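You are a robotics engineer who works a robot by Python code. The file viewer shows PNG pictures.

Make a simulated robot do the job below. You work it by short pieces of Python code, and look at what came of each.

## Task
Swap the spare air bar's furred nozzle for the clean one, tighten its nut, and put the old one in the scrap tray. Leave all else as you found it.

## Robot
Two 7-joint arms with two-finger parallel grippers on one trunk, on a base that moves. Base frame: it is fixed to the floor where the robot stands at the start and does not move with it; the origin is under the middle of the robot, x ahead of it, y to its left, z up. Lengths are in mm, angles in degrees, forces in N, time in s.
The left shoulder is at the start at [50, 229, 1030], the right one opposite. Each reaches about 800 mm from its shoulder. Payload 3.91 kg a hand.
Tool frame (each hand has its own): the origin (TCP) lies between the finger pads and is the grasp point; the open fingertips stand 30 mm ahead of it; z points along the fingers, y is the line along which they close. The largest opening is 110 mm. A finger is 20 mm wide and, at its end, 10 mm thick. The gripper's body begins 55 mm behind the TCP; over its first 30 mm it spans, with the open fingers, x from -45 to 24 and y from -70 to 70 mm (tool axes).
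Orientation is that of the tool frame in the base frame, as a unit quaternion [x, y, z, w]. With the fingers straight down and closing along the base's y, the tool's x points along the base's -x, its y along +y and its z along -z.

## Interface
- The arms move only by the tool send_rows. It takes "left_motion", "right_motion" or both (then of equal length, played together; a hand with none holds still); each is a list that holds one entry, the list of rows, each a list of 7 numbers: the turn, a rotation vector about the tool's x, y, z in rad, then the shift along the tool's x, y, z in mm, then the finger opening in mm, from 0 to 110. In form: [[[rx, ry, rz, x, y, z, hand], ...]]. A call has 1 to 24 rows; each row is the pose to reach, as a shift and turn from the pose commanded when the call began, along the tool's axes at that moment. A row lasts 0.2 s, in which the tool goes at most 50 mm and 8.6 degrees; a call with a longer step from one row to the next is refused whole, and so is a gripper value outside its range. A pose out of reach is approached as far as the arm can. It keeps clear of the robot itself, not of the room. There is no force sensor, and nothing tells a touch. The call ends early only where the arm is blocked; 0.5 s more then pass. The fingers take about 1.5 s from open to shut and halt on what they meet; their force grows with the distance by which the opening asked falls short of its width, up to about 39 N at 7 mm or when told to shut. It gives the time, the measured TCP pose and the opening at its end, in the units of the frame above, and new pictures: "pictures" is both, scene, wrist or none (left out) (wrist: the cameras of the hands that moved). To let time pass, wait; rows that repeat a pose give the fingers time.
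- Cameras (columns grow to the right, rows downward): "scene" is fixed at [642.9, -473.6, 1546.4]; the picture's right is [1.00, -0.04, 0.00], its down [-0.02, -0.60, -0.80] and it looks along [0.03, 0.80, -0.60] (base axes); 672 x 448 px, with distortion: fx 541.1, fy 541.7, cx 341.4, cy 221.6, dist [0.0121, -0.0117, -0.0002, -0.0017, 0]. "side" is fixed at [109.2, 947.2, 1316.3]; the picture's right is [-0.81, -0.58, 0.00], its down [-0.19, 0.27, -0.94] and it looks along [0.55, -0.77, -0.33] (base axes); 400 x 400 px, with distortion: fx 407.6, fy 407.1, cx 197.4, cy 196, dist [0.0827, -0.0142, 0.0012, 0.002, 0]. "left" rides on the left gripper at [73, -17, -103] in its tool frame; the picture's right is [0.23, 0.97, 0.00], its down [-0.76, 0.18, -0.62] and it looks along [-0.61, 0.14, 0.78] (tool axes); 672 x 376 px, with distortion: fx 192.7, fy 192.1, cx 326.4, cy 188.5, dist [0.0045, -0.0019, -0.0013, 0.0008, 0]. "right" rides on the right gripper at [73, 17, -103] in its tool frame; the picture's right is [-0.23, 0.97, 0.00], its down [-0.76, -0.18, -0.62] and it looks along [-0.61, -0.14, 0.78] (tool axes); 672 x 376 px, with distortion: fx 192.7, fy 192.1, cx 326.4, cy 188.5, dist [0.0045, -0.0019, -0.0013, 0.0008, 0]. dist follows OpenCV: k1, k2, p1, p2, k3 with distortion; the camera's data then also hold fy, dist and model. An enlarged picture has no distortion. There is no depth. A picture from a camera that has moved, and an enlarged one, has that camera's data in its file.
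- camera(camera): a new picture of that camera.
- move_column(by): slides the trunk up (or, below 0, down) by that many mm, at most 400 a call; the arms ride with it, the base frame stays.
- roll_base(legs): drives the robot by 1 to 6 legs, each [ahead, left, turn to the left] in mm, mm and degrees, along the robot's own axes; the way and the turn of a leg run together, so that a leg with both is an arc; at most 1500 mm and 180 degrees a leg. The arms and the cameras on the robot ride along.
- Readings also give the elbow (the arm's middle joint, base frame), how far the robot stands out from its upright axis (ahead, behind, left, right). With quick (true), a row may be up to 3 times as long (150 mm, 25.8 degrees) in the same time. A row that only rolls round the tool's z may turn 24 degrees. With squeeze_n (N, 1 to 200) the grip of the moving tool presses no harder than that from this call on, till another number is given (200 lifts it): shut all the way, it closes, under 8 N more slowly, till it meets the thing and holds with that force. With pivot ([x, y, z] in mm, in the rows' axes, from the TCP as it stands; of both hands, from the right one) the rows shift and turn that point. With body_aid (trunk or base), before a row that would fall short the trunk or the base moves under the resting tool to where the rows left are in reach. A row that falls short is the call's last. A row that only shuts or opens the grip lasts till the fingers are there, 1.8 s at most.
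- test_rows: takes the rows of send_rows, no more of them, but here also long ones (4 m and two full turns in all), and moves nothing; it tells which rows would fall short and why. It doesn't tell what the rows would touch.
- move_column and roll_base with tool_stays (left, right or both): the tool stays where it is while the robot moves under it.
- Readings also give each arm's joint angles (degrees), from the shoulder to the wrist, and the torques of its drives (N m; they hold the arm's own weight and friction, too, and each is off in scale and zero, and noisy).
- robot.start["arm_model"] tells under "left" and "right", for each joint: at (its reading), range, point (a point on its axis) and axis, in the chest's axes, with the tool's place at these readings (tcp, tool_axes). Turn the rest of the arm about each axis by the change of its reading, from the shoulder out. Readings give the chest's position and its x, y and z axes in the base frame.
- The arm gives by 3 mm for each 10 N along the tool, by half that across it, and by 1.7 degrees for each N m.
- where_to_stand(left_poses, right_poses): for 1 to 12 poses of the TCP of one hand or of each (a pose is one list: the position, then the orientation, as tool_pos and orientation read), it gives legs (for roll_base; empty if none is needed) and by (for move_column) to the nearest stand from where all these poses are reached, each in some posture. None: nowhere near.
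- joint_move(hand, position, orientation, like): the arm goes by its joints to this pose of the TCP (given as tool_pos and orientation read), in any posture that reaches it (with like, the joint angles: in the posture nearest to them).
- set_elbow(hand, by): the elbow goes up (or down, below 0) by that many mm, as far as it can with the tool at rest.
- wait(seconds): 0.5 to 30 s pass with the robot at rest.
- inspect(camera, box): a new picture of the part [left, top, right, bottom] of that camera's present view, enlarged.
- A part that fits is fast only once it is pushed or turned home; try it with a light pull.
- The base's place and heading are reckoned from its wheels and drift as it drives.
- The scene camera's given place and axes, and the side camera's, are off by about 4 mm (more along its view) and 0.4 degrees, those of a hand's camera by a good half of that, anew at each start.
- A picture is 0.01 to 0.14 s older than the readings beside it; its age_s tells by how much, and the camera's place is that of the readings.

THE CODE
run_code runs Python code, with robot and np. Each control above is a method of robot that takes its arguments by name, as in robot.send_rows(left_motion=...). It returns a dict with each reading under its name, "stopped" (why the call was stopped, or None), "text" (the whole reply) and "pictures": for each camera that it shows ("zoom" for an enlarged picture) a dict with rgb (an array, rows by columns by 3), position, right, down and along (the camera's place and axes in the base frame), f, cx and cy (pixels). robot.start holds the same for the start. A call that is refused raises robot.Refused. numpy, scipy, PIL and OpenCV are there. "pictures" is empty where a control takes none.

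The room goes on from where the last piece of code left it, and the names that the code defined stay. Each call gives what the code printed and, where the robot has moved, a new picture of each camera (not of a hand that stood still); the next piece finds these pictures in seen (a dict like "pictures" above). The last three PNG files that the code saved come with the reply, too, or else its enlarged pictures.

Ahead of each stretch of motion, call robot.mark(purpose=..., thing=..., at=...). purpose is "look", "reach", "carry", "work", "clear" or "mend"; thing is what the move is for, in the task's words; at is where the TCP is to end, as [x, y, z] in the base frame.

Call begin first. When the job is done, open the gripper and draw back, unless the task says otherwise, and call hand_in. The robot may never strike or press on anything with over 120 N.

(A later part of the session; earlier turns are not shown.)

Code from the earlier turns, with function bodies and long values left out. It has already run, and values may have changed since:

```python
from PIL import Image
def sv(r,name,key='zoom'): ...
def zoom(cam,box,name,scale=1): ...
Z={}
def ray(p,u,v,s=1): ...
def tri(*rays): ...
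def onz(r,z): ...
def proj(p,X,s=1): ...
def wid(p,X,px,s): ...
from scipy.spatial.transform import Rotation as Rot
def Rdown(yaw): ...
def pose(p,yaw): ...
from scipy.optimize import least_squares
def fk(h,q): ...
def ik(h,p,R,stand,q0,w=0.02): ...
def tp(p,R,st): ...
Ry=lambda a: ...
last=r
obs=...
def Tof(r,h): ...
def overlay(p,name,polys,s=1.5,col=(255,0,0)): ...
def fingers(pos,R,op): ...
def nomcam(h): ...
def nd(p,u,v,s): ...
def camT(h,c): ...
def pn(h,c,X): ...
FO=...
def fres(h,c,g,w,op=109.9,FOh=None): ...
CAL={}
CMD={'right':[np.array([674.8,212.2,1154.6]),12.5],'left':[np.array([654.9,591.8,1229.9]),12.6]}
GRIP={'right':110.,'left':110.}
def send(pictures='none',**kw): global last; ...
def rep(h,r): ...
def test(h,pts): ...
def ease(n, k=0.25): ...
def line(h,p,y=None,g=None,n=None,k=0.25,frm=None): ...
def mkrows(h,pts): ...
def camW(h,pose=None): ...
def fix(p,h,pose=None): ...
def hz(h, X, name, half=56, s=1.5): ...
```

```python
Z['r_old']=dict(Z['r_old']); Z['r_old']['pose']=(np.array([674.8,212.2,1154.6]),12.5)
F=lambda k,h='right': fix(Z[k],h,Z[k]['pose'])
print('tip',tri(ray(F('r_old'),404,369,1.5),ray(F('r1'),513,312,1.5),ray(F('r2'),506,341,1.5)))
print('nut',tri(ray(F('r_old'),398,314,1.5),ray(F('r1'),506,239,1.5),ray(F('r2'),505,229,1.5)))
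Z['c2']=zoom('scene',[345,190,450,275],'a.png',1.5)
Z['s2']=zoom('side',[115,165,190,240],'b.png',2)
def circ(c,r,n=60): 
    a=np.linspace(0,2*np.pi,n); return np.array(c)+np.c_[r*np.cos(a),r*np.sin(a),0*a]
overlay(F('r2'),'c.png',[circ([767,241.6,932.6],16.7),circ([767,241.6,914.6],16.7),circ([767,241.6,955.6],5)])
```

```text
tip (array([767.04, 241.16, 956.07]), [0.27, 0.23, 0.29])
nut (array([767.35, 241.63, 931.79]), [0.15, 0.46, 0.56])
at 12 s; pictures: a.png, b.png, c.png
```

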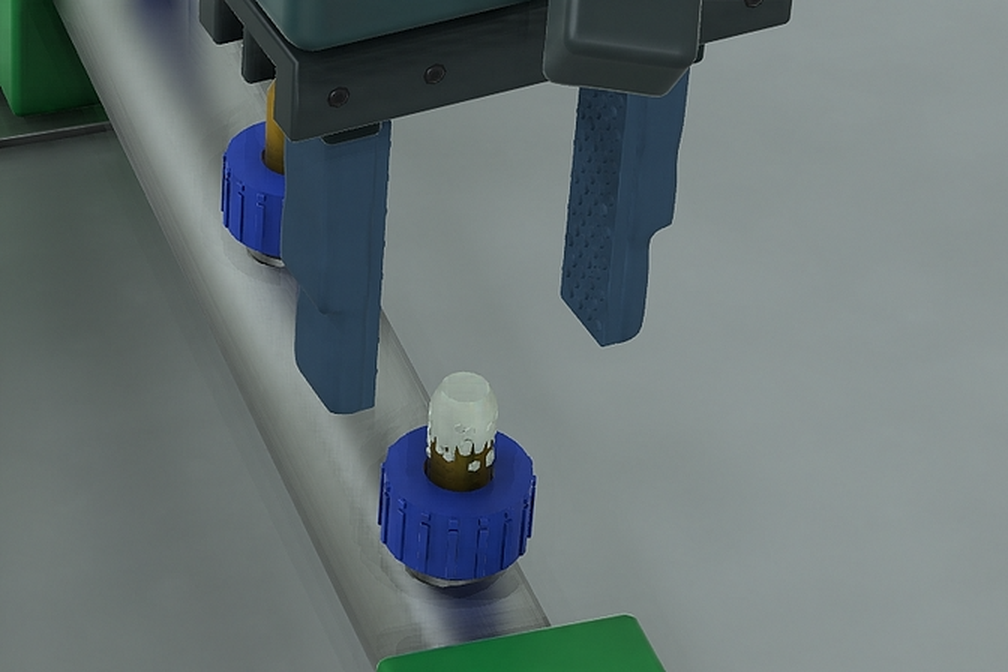

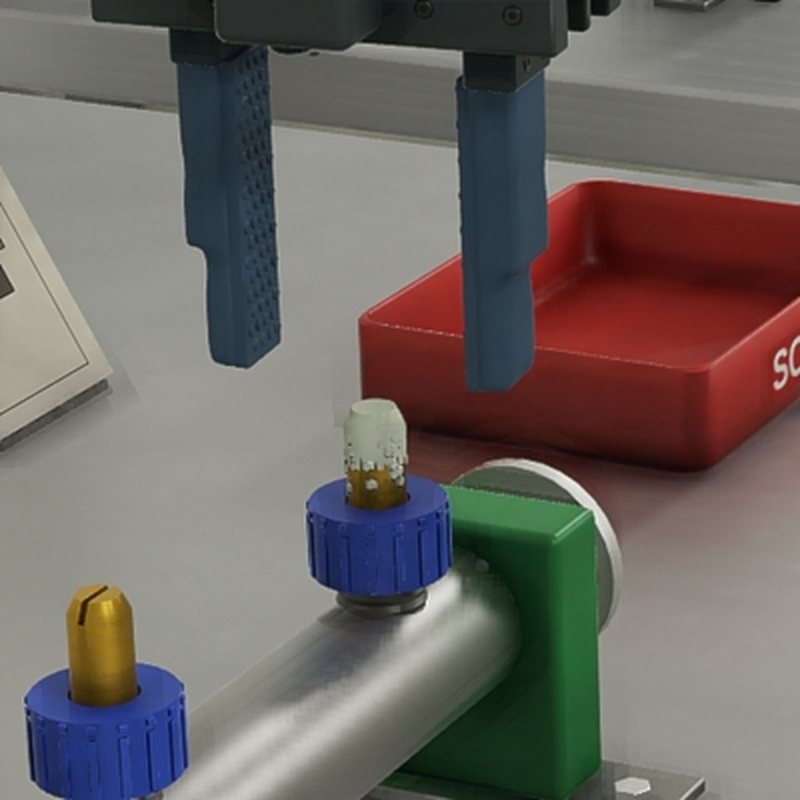

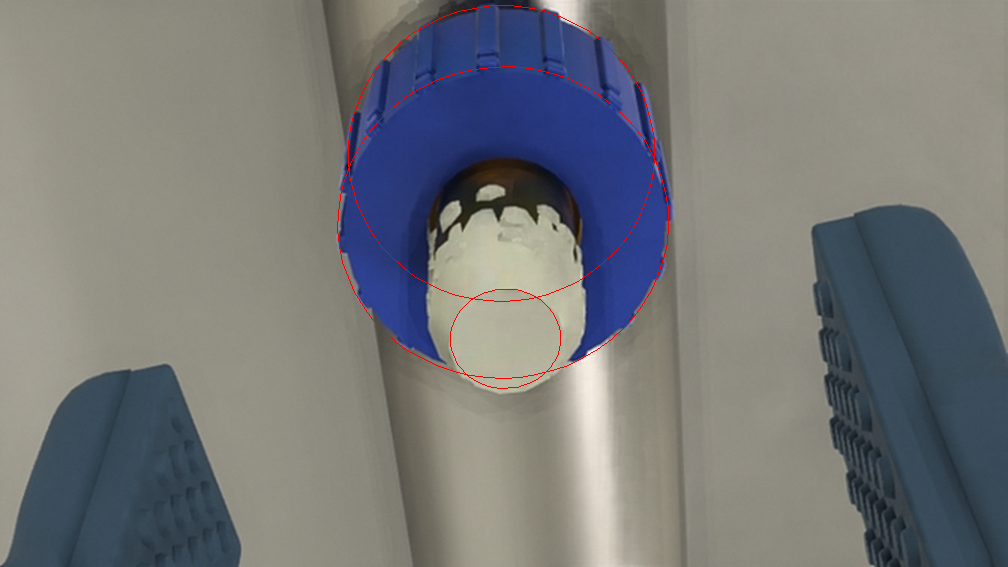

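```python
a,_=tri(ray(Z['c2'],603,347,1.5),ray(Z['s2'],280,341,2)); b,_2=tri(ray(Z['c2'],560,294,1.5),ray(Z['s2'],247,369,2))
print(a,_,b,_2,(a+b)/2)
R=Rdown(-250); print(CMD['right'][0]+R.apply([0,-26.5,30]),CMD['right'][0]+R.apply([0,26.5,30]))
print(tri(ray(Z['c2'],464,387,1.5),ray(Z['s2'],374,408,2)))
off=CMD['right'][0]+R.apply([0,-26.5,30])-(a+b)/2; print('offset',off,'nut by fixed cams',np.array([758.2,241.5,941.7])+off)
```

```text
[787.28 241.67 975.08] [0.15, 0.15] [780.39 260.37 975.07] [0.3, 0.3] [783.84 251.02 975.07]
[791.9  250.06 967.  ] [742.1  231.94 967.  ]
(array([757.95, 242.02, 964.65]), [0.19, 0.19])
offset [ 8.07 -0.96 -8.07] nut by fixed cams [766.27 240.54 933.63]
at 12 s; pictures: none, as the robot has not moved
```

```python
N=np.array([766.9,241.2])
pts=line('right',[*N,948.0],-250,48,n=6)
pts+=[(pts[-1][0],-250,0)]
send(right=pts)
Z['r3']=hz('right',[*N,935],'a.png',half=70)
Z['c3']=zoom('scene',[352,215,442,285],'b.png',1.5)
Z['s3']=zoom('side',[120,185,186,251],'c.png',2)
```

```text
t=14.1 right cmd [766.9 241.2 948. ] -250 err [-0.6  0.4  0. ] rot [ 0.16  0.03 -0.05] open 32.6 q [128.9, 1.5, -135.4, 91.6, -42.3, 55.7, 140.6] tq [11.3, 2.51, 3.73, -3.44, 0.11, 0.03, -0.02]
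at 14 s; pictures: scene, right, side, a.png, b.png, c.png
```

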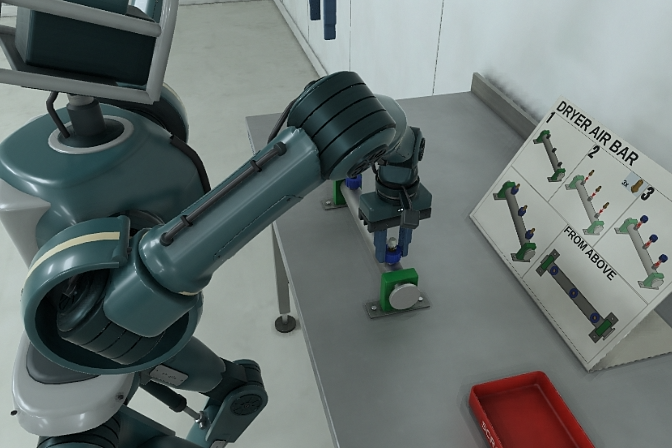

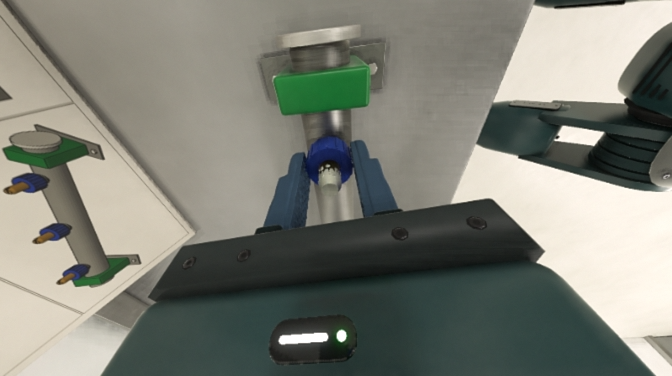

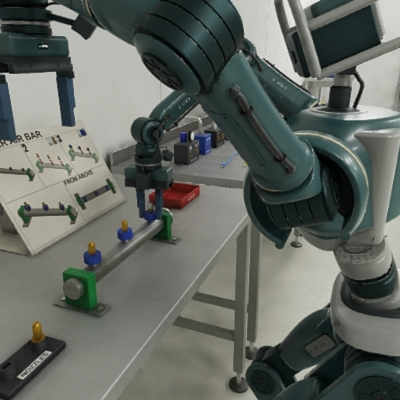

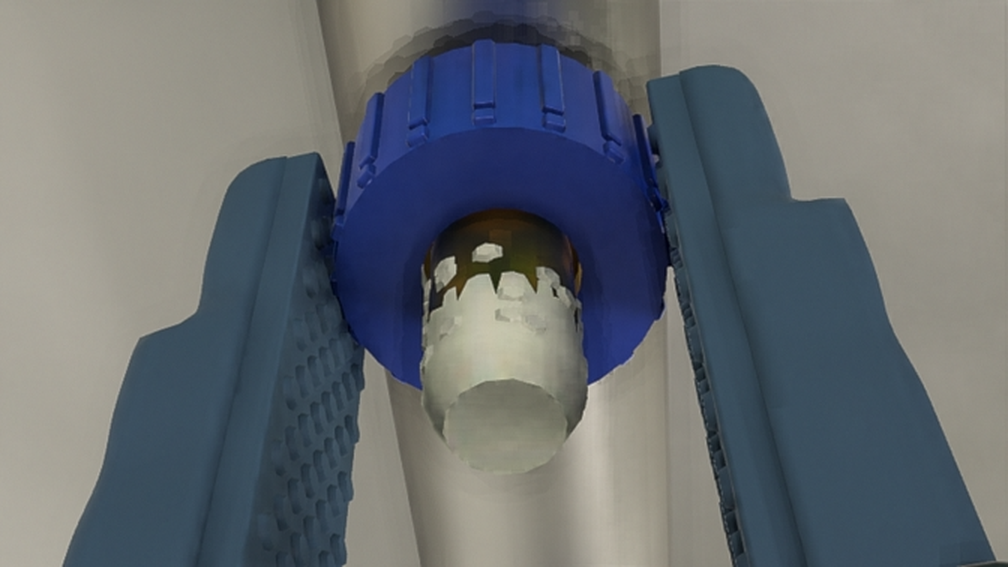

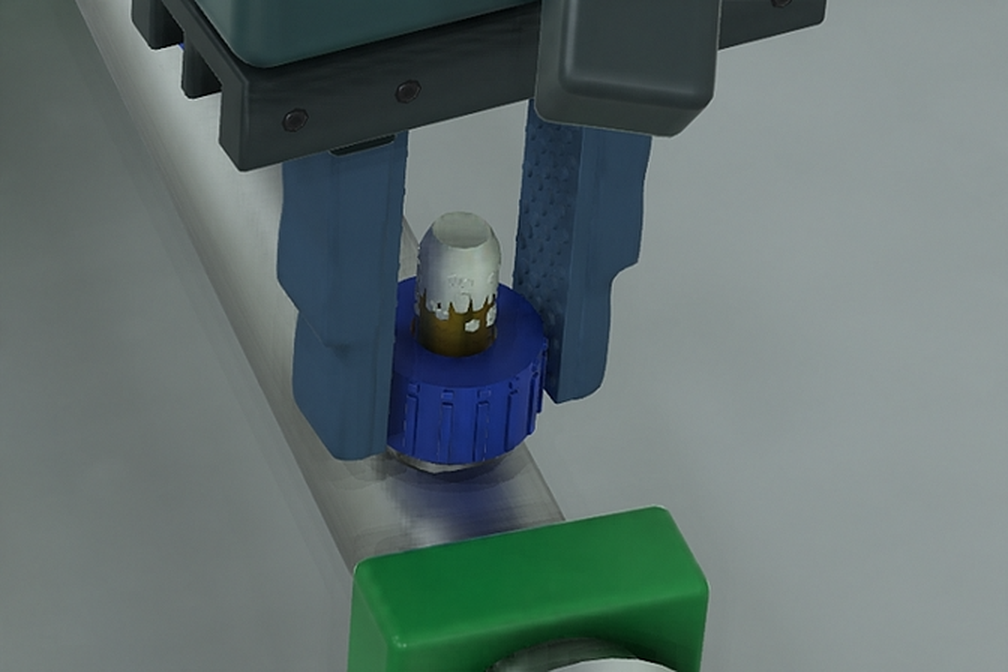

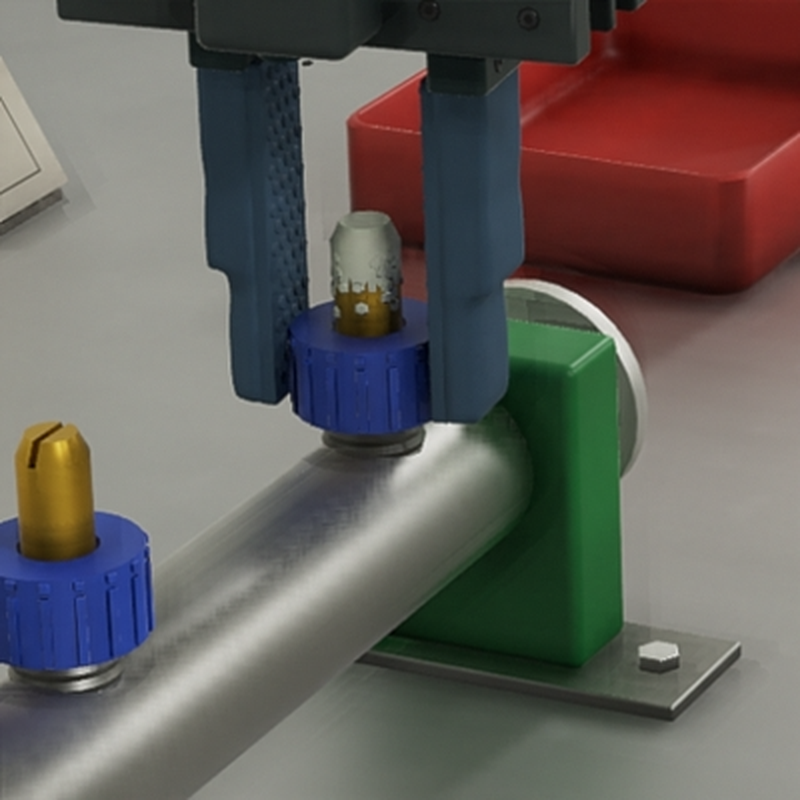

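```python
robot.mark(purpose='work',thing="the furred nozzle's nut (unscrew)",at=[*N,951])
p=CMD['right'][0].copy()
send(right=[(p,-250+a,0) for a in (3,8,14,20)])
Z['r4']=hz('right',[*N,935],'a.png',half=70)
Z['c4']=zoom('scene',[352,215,442,285],'b.png',1.5)
```

```text
t=15.3 right cmd [766.9 241.2 948. ] -230 err [-0.8  0.5  0.1] rot [ 0.1  -0.05 -0.16] open 31.9 q [124.4, 5.5, -129.1, 91.5, -50.8, 60.3, 125.8] tq [11.83, 3.03, 4.21, -4.24, -0.64, 0.15, -0.27]
at 15 s; pictures: scene, right, side, a.png, b.png
```

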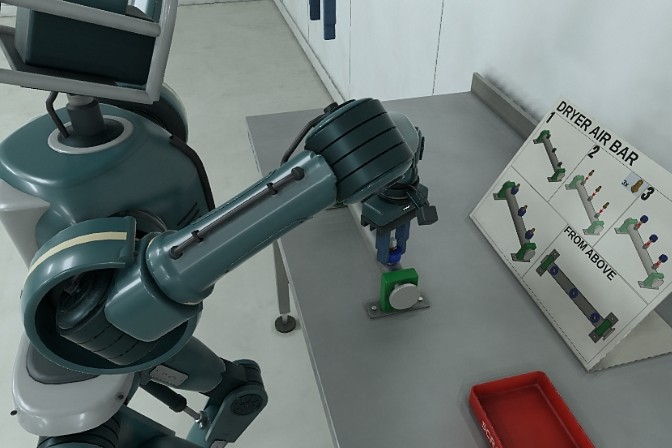

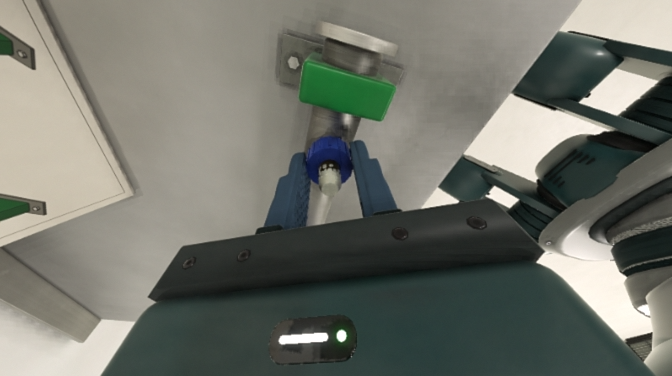

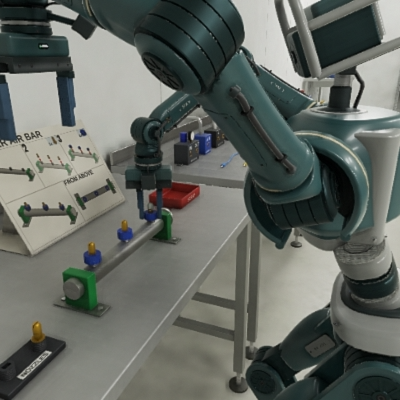

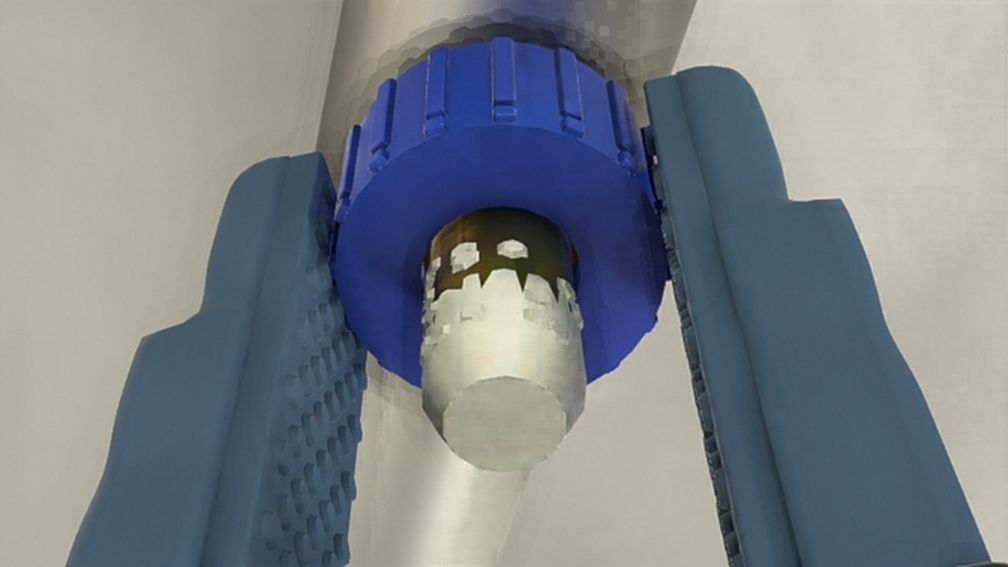

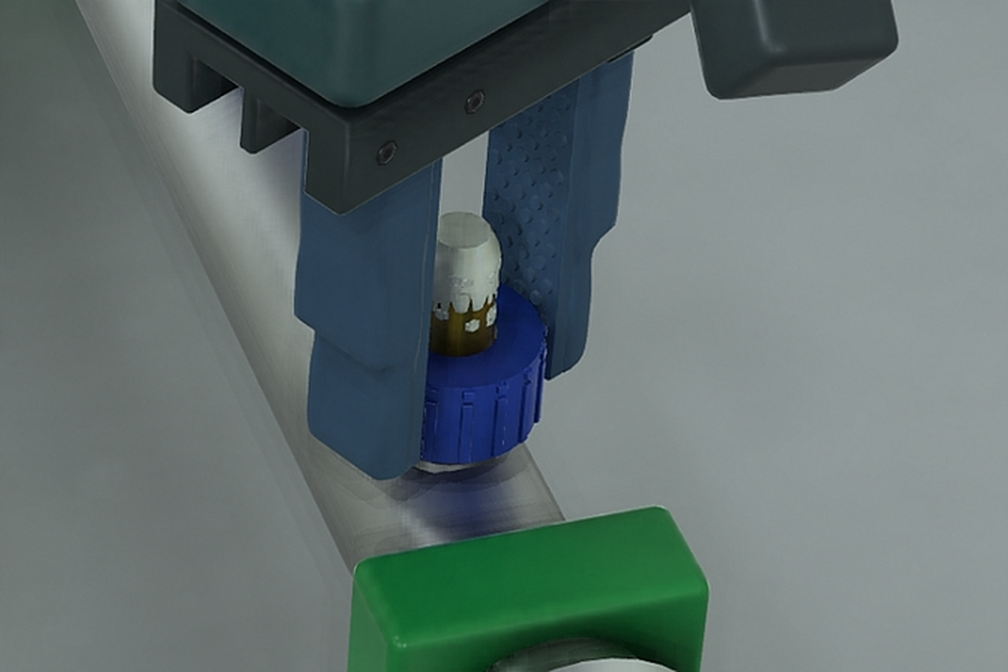

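```python
def screw(h,dyaw,dz,g=0,step=22,lead=(8,14),tail=(14,8)):
    p0,y0=CMD[h]; A=abs(dyaw); rest=A-sum(lead)-sum(tail); n=int(np.ceil(rest/step))
    st=list(lead)+[rest/n]*n+list(tail); s=np.cumsum(st)/A
    return [(p0+[0,0,dz*a],y0+dyaw*a,g) for a in s]
pts=screw('right',305,2.2)
try:
    send(right=pts)
    Z['r5']=hz('right',[*N,937],'a.png',half=70)
    Z['s5']=zoom('side',[120,185,186,251],'c.png',2)
except robot.Refused as e: print('refused',e)
```

```text
t=18.8 right cmd [766.9 241.2 950.2] 75.0 err [-0.7  1.3 -0.4] rot [-0.02 -0.16  0.21] open 31.9 q [101.1, 15.8, -98.5, 91.5, -79.6, 84.3, -168.1] tq [13.42, 1.47, 7.45, -1.47, -0.26, 0.12, -0.07]
at 19 s; pictures: scene, right, side, a.png, c.png
```

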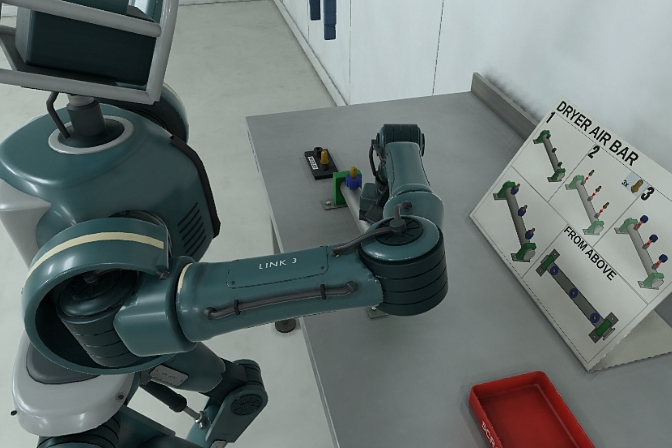

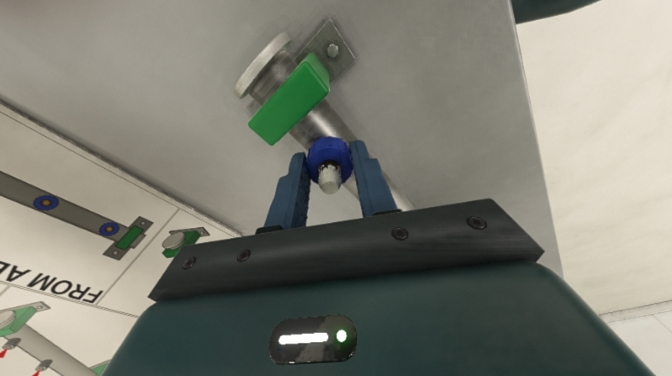

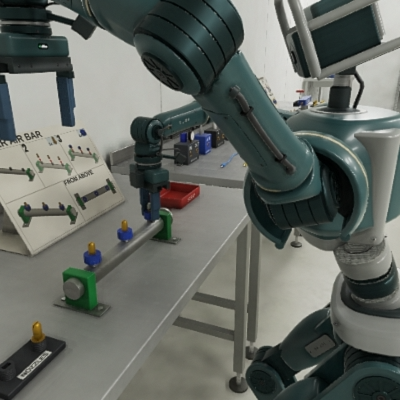

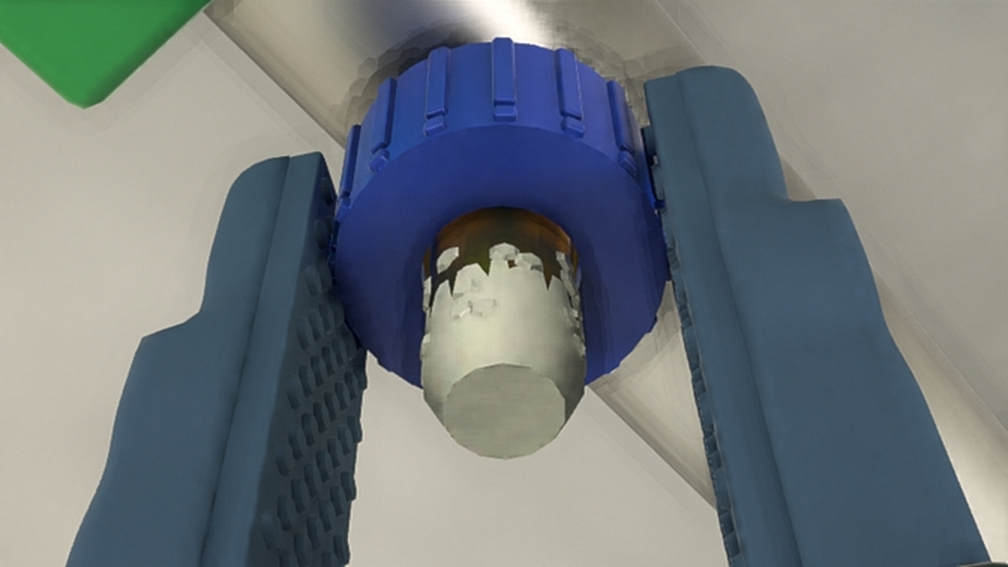

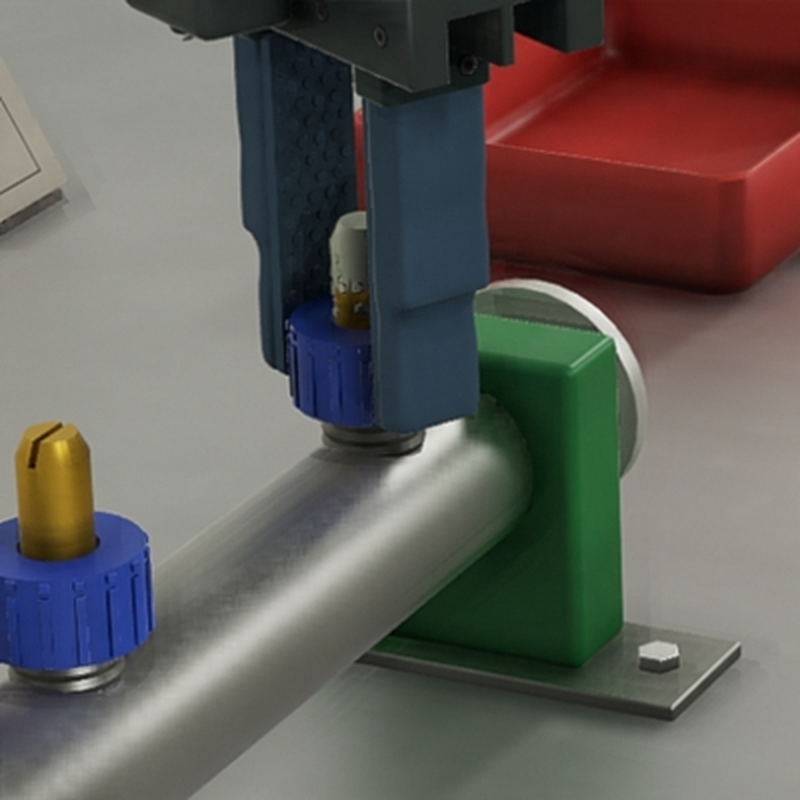

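```python
def blue(p):
    a=np.asarray(p['rgb']).astype(float); return np.clip(((a[...,2]-np.maximum(a[...,1],a[...,0])*1.35)-10)/20,0,1)
def nutedges(p,cols=range(156,178)):
    m=blue(p); out=[]
    for c in cols:
        col=m[130:230,c]; i=np.where(col>0.5)[0]
        out.append(130+i[-1]-2+col[i[-1]-2:i[-1]+3].sum())
    return np.mean(out)
for k in ('s_old','s3','s5'): print(k,nutedges(Z[k]), nutedges(Z[k])/2.25)
for k,uv in (('r3',(505,426)),('r4',(504,424)),('r5',(504,411))):
    o,d=ray(F(k),*uv,1.5); print(k,onz((o,d),956),Z[k]['pose'])
im=np.hstack([np.asarray(Z[k]['rgb'])[120:250,120:240] for k in ('s_old','s5')]).astype(np.uint8)
Image.fromarray(im).resize((1200,650),Image.BICUBIC).save('a.png')
```

```text
s_old 214.6448863636364 95.3977272727273
s3 214.78318181818184 95.45919191919194
s5 210.57863636363635 93.59050505050504
r3 [766.86 241.81 956.  ] (array([766.9, 241.2, 948. ]), -250)
r4 [766.83 241.61 956.  ] (array([766.9, 241.2, 948. ]), -230)
r5 [767.32 241.79 956.  ] (array([766.9, 241.2, 950.2]), np.float64(75.0))
at 19 s; pictures: a.png
```

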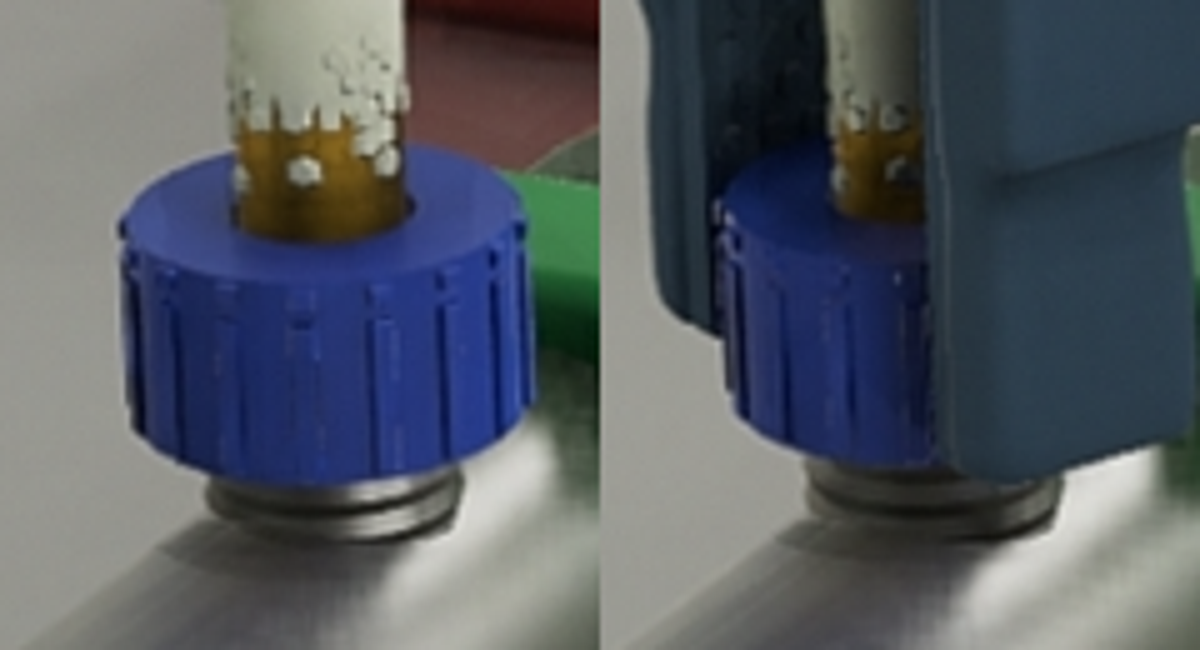

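```python
def rewind(h,to,op=44,z=None):
    p0,y0=CMD[h]; pts=[(p0.copy(),y0,op)]
    dz=0 if z is None else z-p0[2]
    pts+=screw(h,to-y0,dz,g=op,step=23.5,lead=(14,),tail=(14,))
    pts+=[(pts[-1][0],pts[-1][1],0)]
    return send(**{h:pts})
rewind('right',-250,z=949.8)
send(right=screw('right',322,1.8+2.5))
Z['r6']=hz('right',[*N,939],'a.png',half=70)
Z['s6']=zoom('side',[120,185,186,251],'c.png',2)
print((nutedges(Z['s_old'])-nutedges(Z['s6']))/2.25)
```

```text
t=23.2 right cmd [766.9 241.2 949.8] -250.0 err [-0.9  0.8  0.5] rot [ 0.22 -0.29 -0.3 ] open 32.5 q [126.1, 4.5, -130.8, 91.7, -48.4, 59.0, 144.5] tq [11.89, 2.55, 4.28, -3.08, -0.04, -0.1, 0.03]
t=27.0 right cmd [766.9 241.2 954.1] 72.0 err [-0.4  0.8 -1.6] rot [-0.03 -0.16  0.18] open 32.6 q [101.6, 15.8, -98.4, 91.6, -79.2, 84.5, -165.1] tq [15.35, 1.66, 8.9, -2.08, -0.3, 0.18, -0.08]
3.686464646464679
at 27 s; pictures: scene, right, side, a.png, c.png
```

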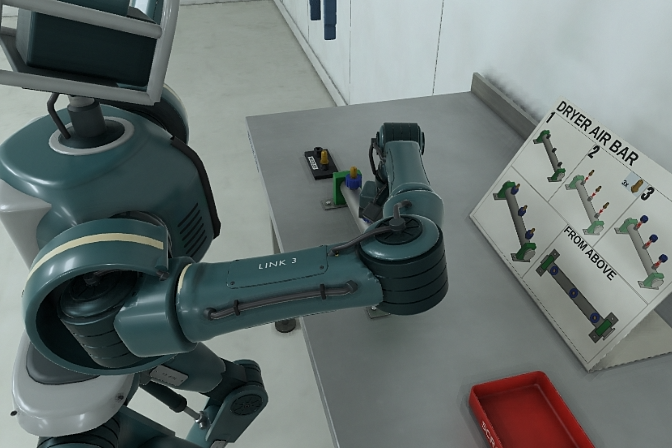

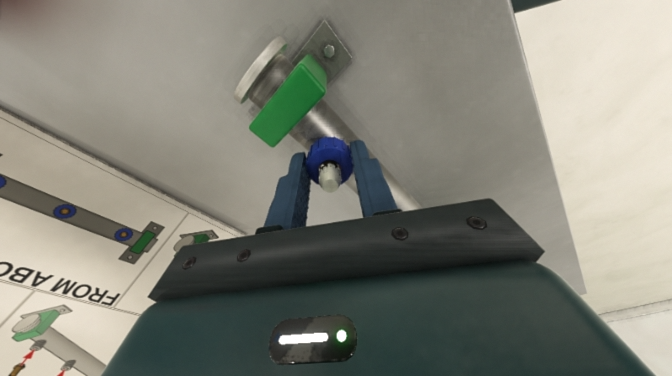

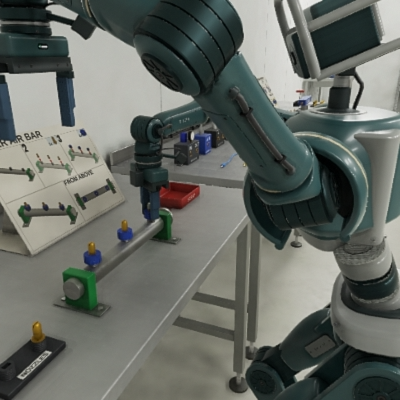

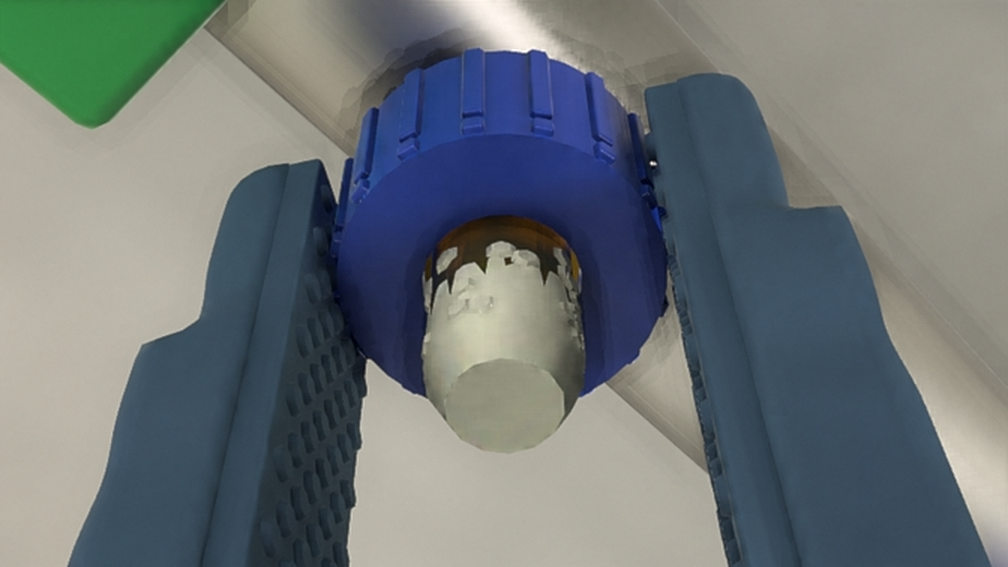

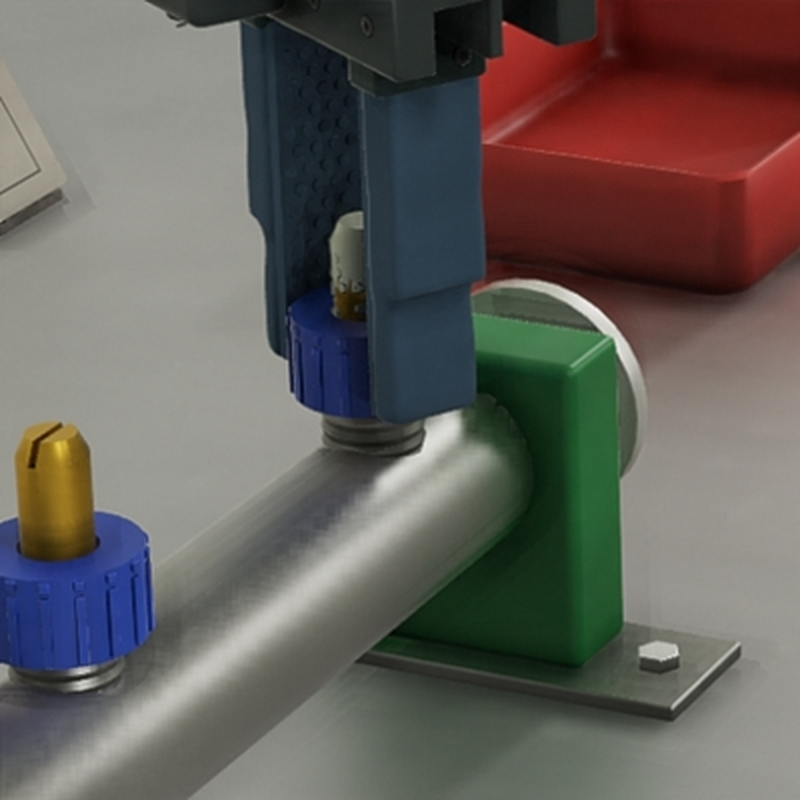

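```python
def unscrew_stroke(rise):
    p0,y0=CMD['right']; z=948+rise
    pts=[(np.array([*N,z+0.3]),y0,44)]
    sv_=CMD['right']; CMD['right']=[pts[0][0],y0]
    pts+=screw('right',-250-y0,-0.3,g=44,step=23.5,lead=(14,),tail=(14,)); CMD['right']=sv_
    pts.insert(1,pts[0])
    pts+=[(pts[-1][0],pts[-1][1],0)]
    send(right=pts)
    send(right=screw('right',322,1.8+2.5))
unscrew_stroke(3.7)
Z['r7']=hz('right',[*N,941],'a.png',half=70)
Z['s7']=zoom('side',[120,185,186,251],'c.png',2)
print((nutedges(Z['s_old'])-nutedges(Z['s7']))/2.25)
```

```text
t=31.4 right cmd [766.9 241.2 951.7] -250.0 err [-0.4  0.9  0.5] rot [ 0.09 -0.07 -0.21] open 32.9 q [125.2, 5.1, -129.4, 91.4, -49.8, 60.5, 145.2] tq [11.89, 2.5, 4.41, -3.7, -0.18, -0.16, -0.05]
t=35.2 right cmd [766.9 241.2 956. ] 72.0 err [ 0.8  0.2 -2.7] rot [-0.23  0.12 -0.07] open 32.9 q [100.4, 15.9, -97.0, 91.4, -80.0, 85.7, -164.9] tq [15.52, 1.86, 9.26, -1.66, -0.27, -0.05, -0.09]
5.734646464646478
at 35 s; pictures: scene, side, a.png, c.png
```

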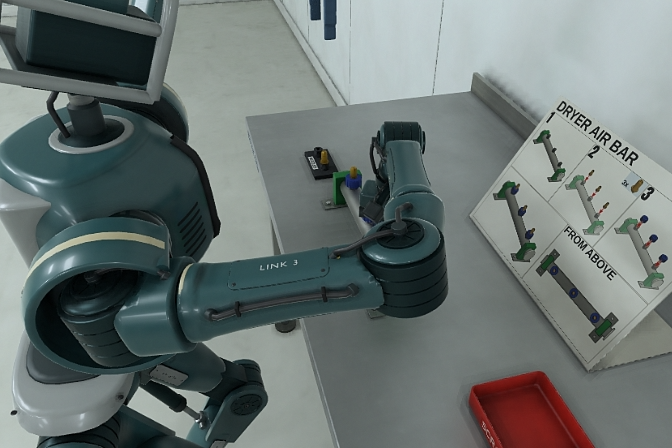

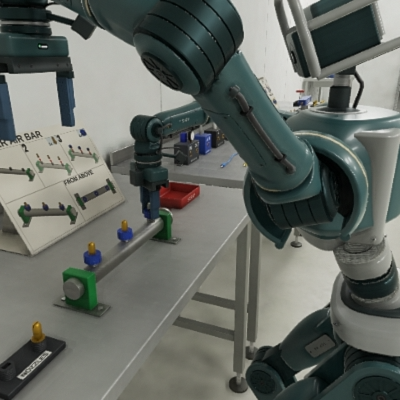

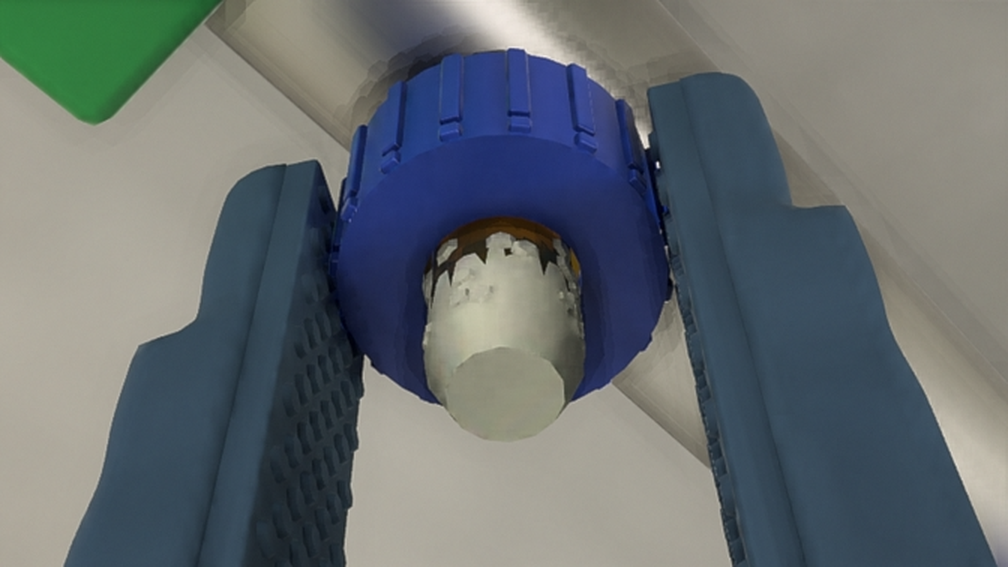

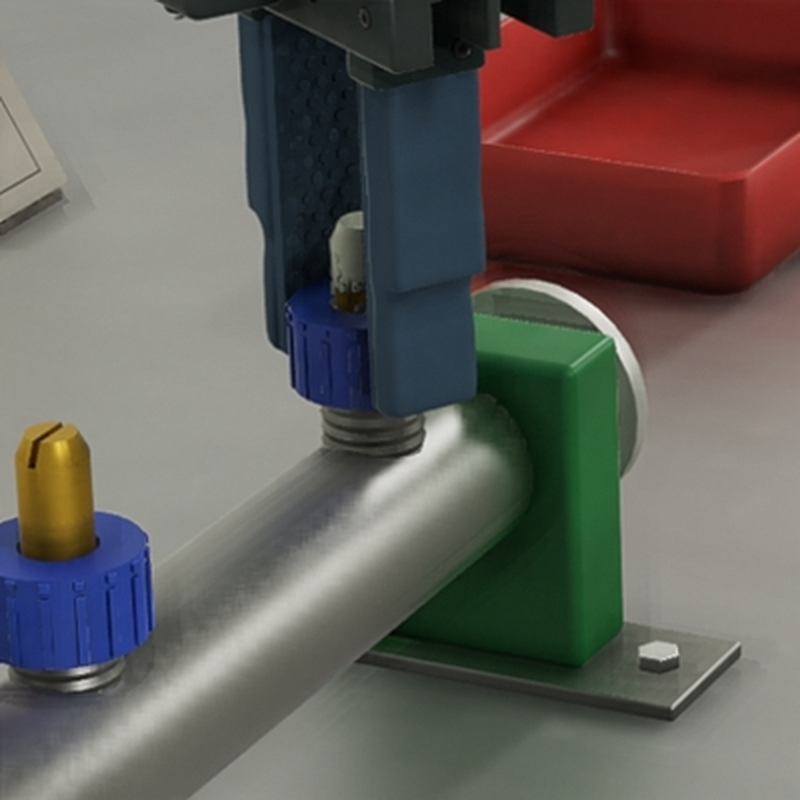

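```python
unscrew_stroke(5.5)
Z['r8']=hz('right',[*N,943],'a.png',half=70)
Z['s8']=zoom('side',[120,185,186,251],'c.png',2)
print((nutedges(Z['s_old'])-nutedges(Z['s8']))/2.25)
```

```text
t=39.6 right cmd [766.9 241.2 953.5] -250.0 err [ 0.6  0.3 -0.1] rot [ 0.12 -0.23  0.11] open 32.9 q [125.0, 5.5, -128.9, 91.5, -50.5, 60.8, 145.4] tq [12.0, 2.38, 4.39, -3.33, 0.16, -0.01, 0.03]
t=43.6 right cmd [766.9 241.2 957.8] 72.0 err [-0.7  0.7  0.6] rot [ 0.23 -0.12  0.43] open 32.9 q [101.0, 15.9, -97.0, 91.4, -79.6, 85.7, -165.2] tq [12.18, 0.28, 6.62, -1.28, 0.18, 0.08, -0.06]
9.553484848484864
at 44 s; pictures: scene, right, side, a.png, c.png
```

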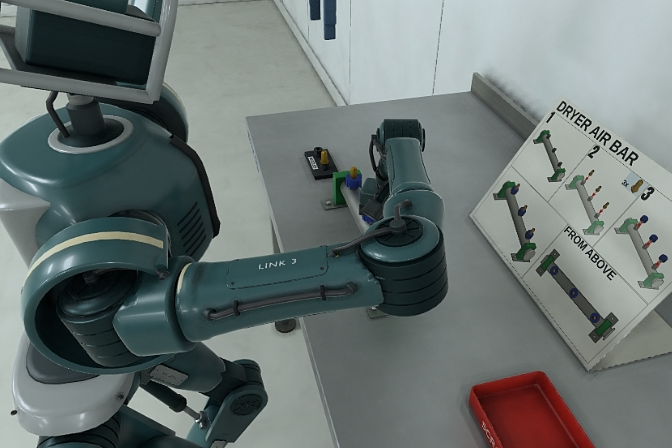

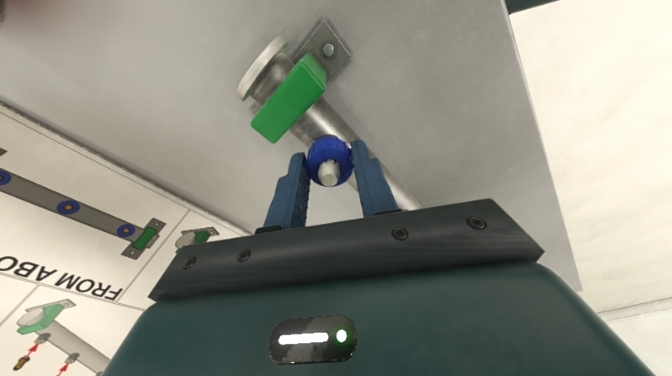

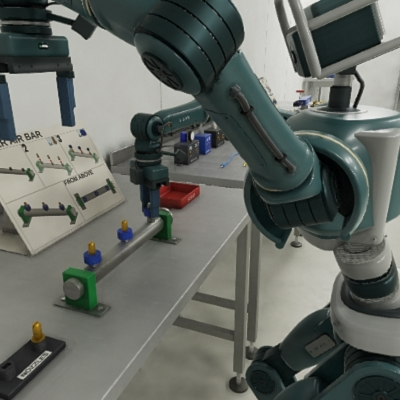

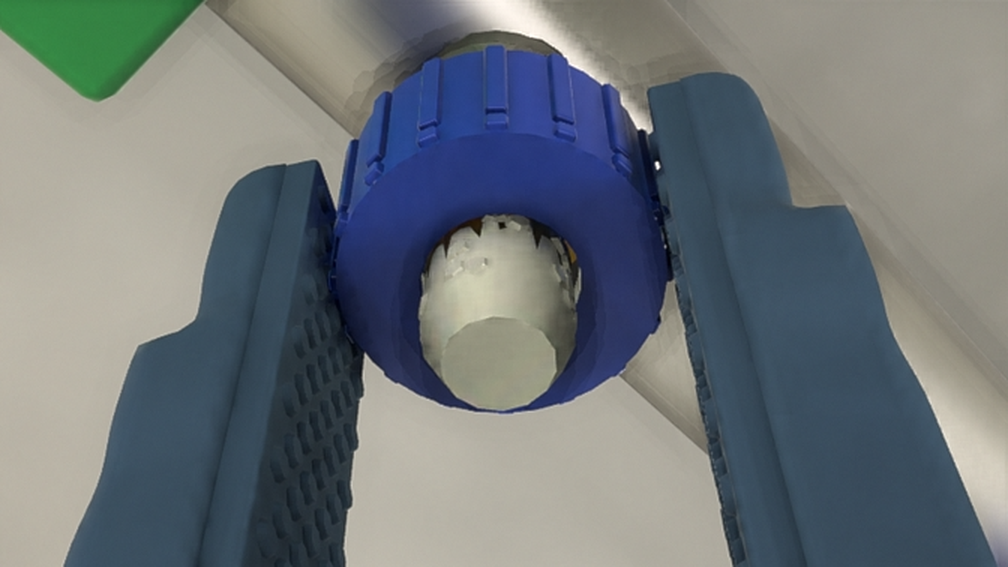

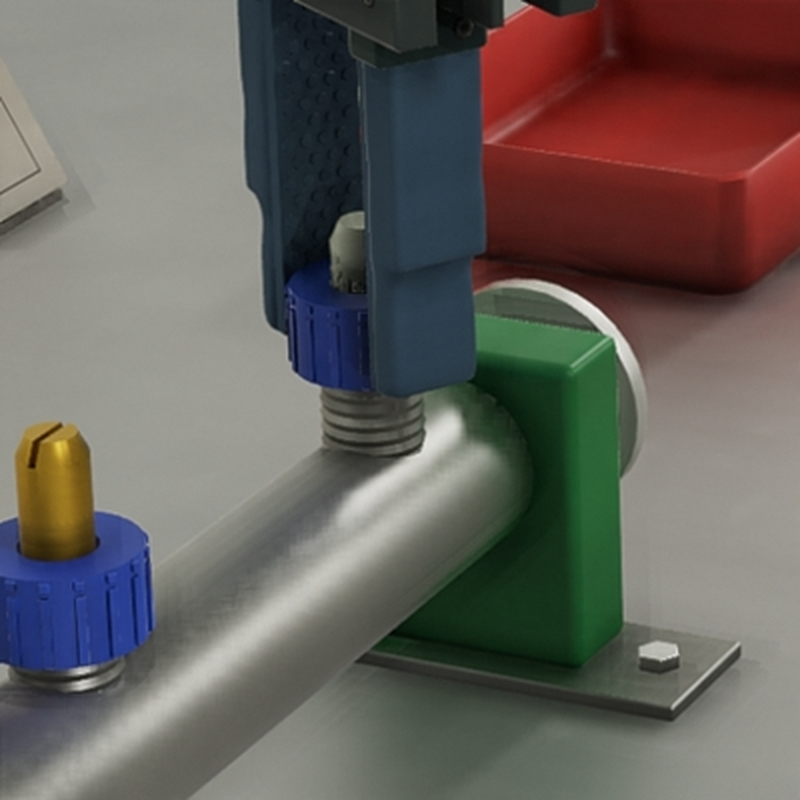

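```python
print('plate bottom',tri(ray(Z['c_base'],222,611,1.5),ray(Z['s_old'],740,657,2)))
PARK=np.array([710.,102.])
robot.mark(purpose='carry',thing='the nut (off the nozzle, to the bench)',at=[*PARK,873])
pts=line('right',[767.2,241.1,1000],n=7,k=0.3)
send(right=pts)
Z['r9']=hz('right',[*N,960],'a.png',half=70)
Z['s9']=zoom('side',[120,175,186,241],'c.png',2)
```

```text
plate bottom (array([718.75, 168.74, 848.6 ]), [0.24, 0.24])
t=45.4 right cmd [ 767.2  241.1 1000. ] 72.0 err [0.9 0.3 0.6] rot [ 0.32 -0.05  0.18] open 32.9 q [104.5, 15.8, -93.9, 89.9, -76.2, 90.0, -166.1] tq [12.59, 0.1, 6.29, -1.53, 0.1, 0.07, -0.05]
at 45 s; pictures: scene, right, side, a.png, c.png
```

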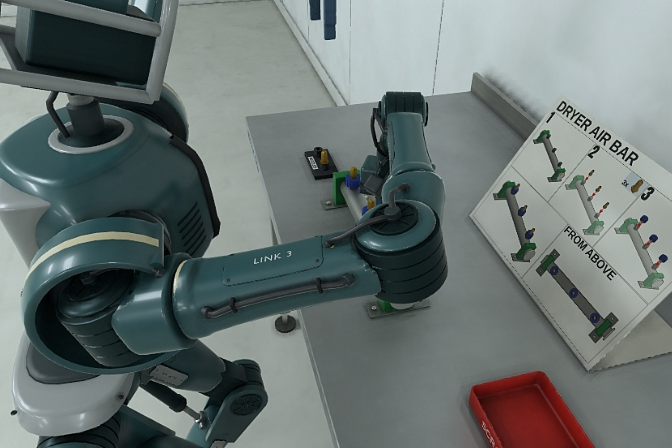

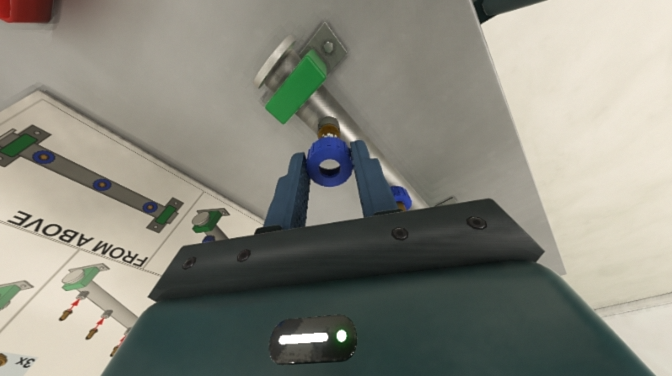

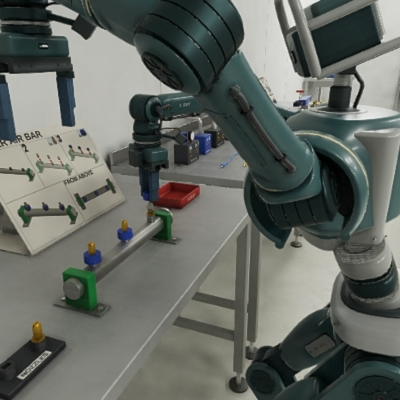

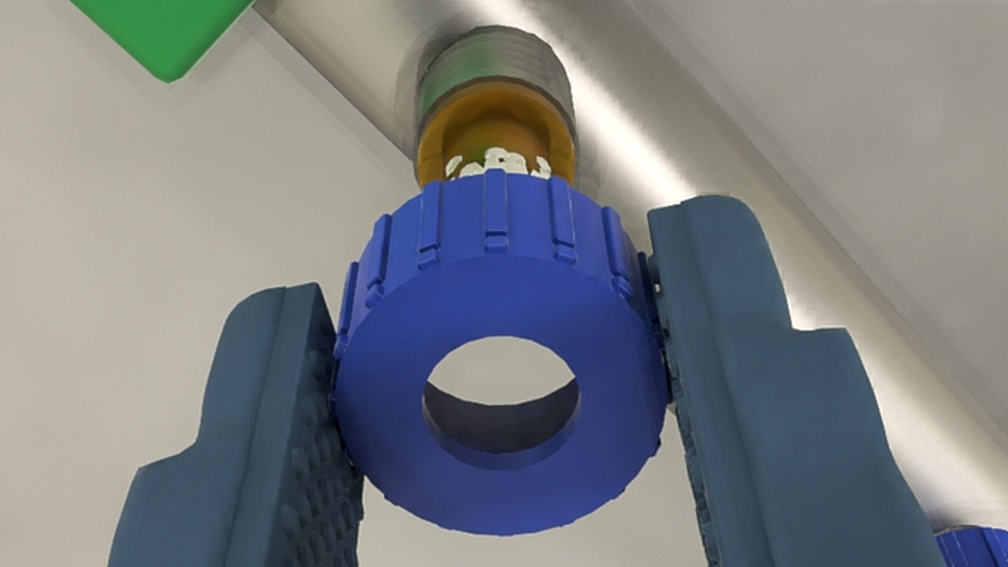

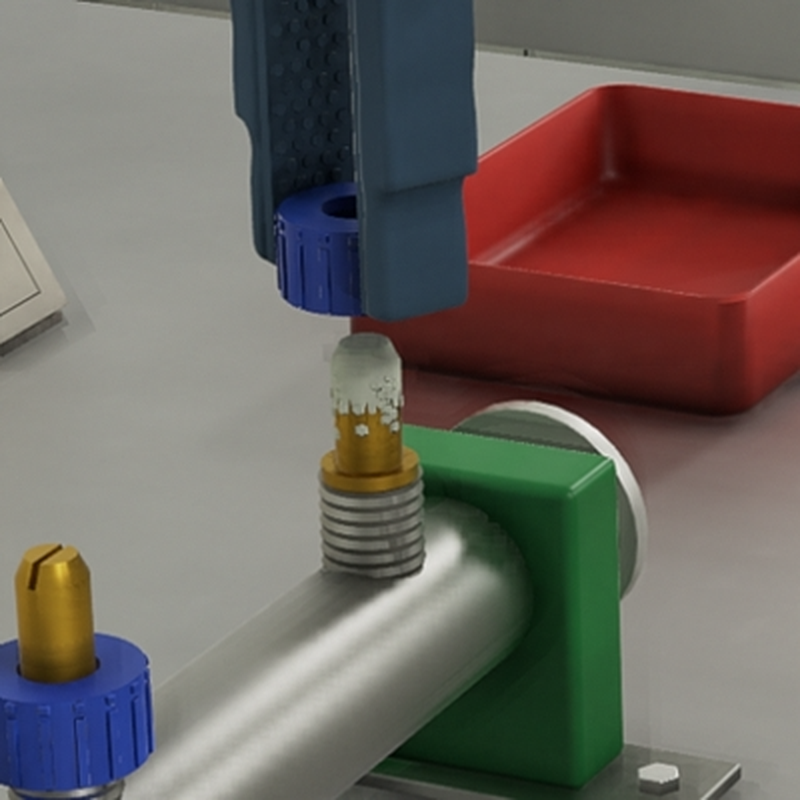

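```python
def bez(h,ctrl,y=None,g=None,n=10,k=0.3,frm=None):
    p0,y0,g0=frm if frm is not None else (*CMD[h],GRIP[h])
    y=y0 if y is None else y; g=g0 if g is None else g
    P=np.array([p0]+[np.array(c,float) for c in ctrl]); ts=np.linspace(0,1,400)
    def B(t):
        Q=P.copy()
        while len(Q)>1: Q=Q[:-1]*(1-t)+Q[1:]*t
        return Q[0]
    C=np.array([B(t) for t in ts]); L=np.r_[0,np.cumsum(np.linalg.norm(np.diff(C,axis=0),axis=1))]; L/=L[-1]
    return [(np.array([np.interp(s,L,C[:,i]) for i in range(3)]),y0+(y-y0)*s,g0+(g-g0)*s) for s in ease(n,k)]
pts=bez('right',[[745,185,1003],[*PARK,990],[*PARK,877]],n=9)
pts+=[(np.array([*PARK,874.5]),72,0),(np.array([*PARK,872.7]),72,0)]
test('right',pts)
send(right=pts)
Z['r10']=hz('right',[*PARK,850],'a.png',half=70)
Z['s10']=zoom('side',[165,200,231,266],'c.png',2)
```

```text
every row is in reach
t=47.9 right cmd [710.  102.  872.7] 72 err [ 0.  -0.2  0.6] rot [ 0.32 -0.05  0.18] open 32.9 q [94.1, 41.8, -104.7, 122.4, -93.9, 78.1, -159.2] tq [9.81, -0.59, 5.64, 0.13, 0.05, -0.04, -0.01]
at 48 s; pictures: scene, right, side, a.png, c.png
```

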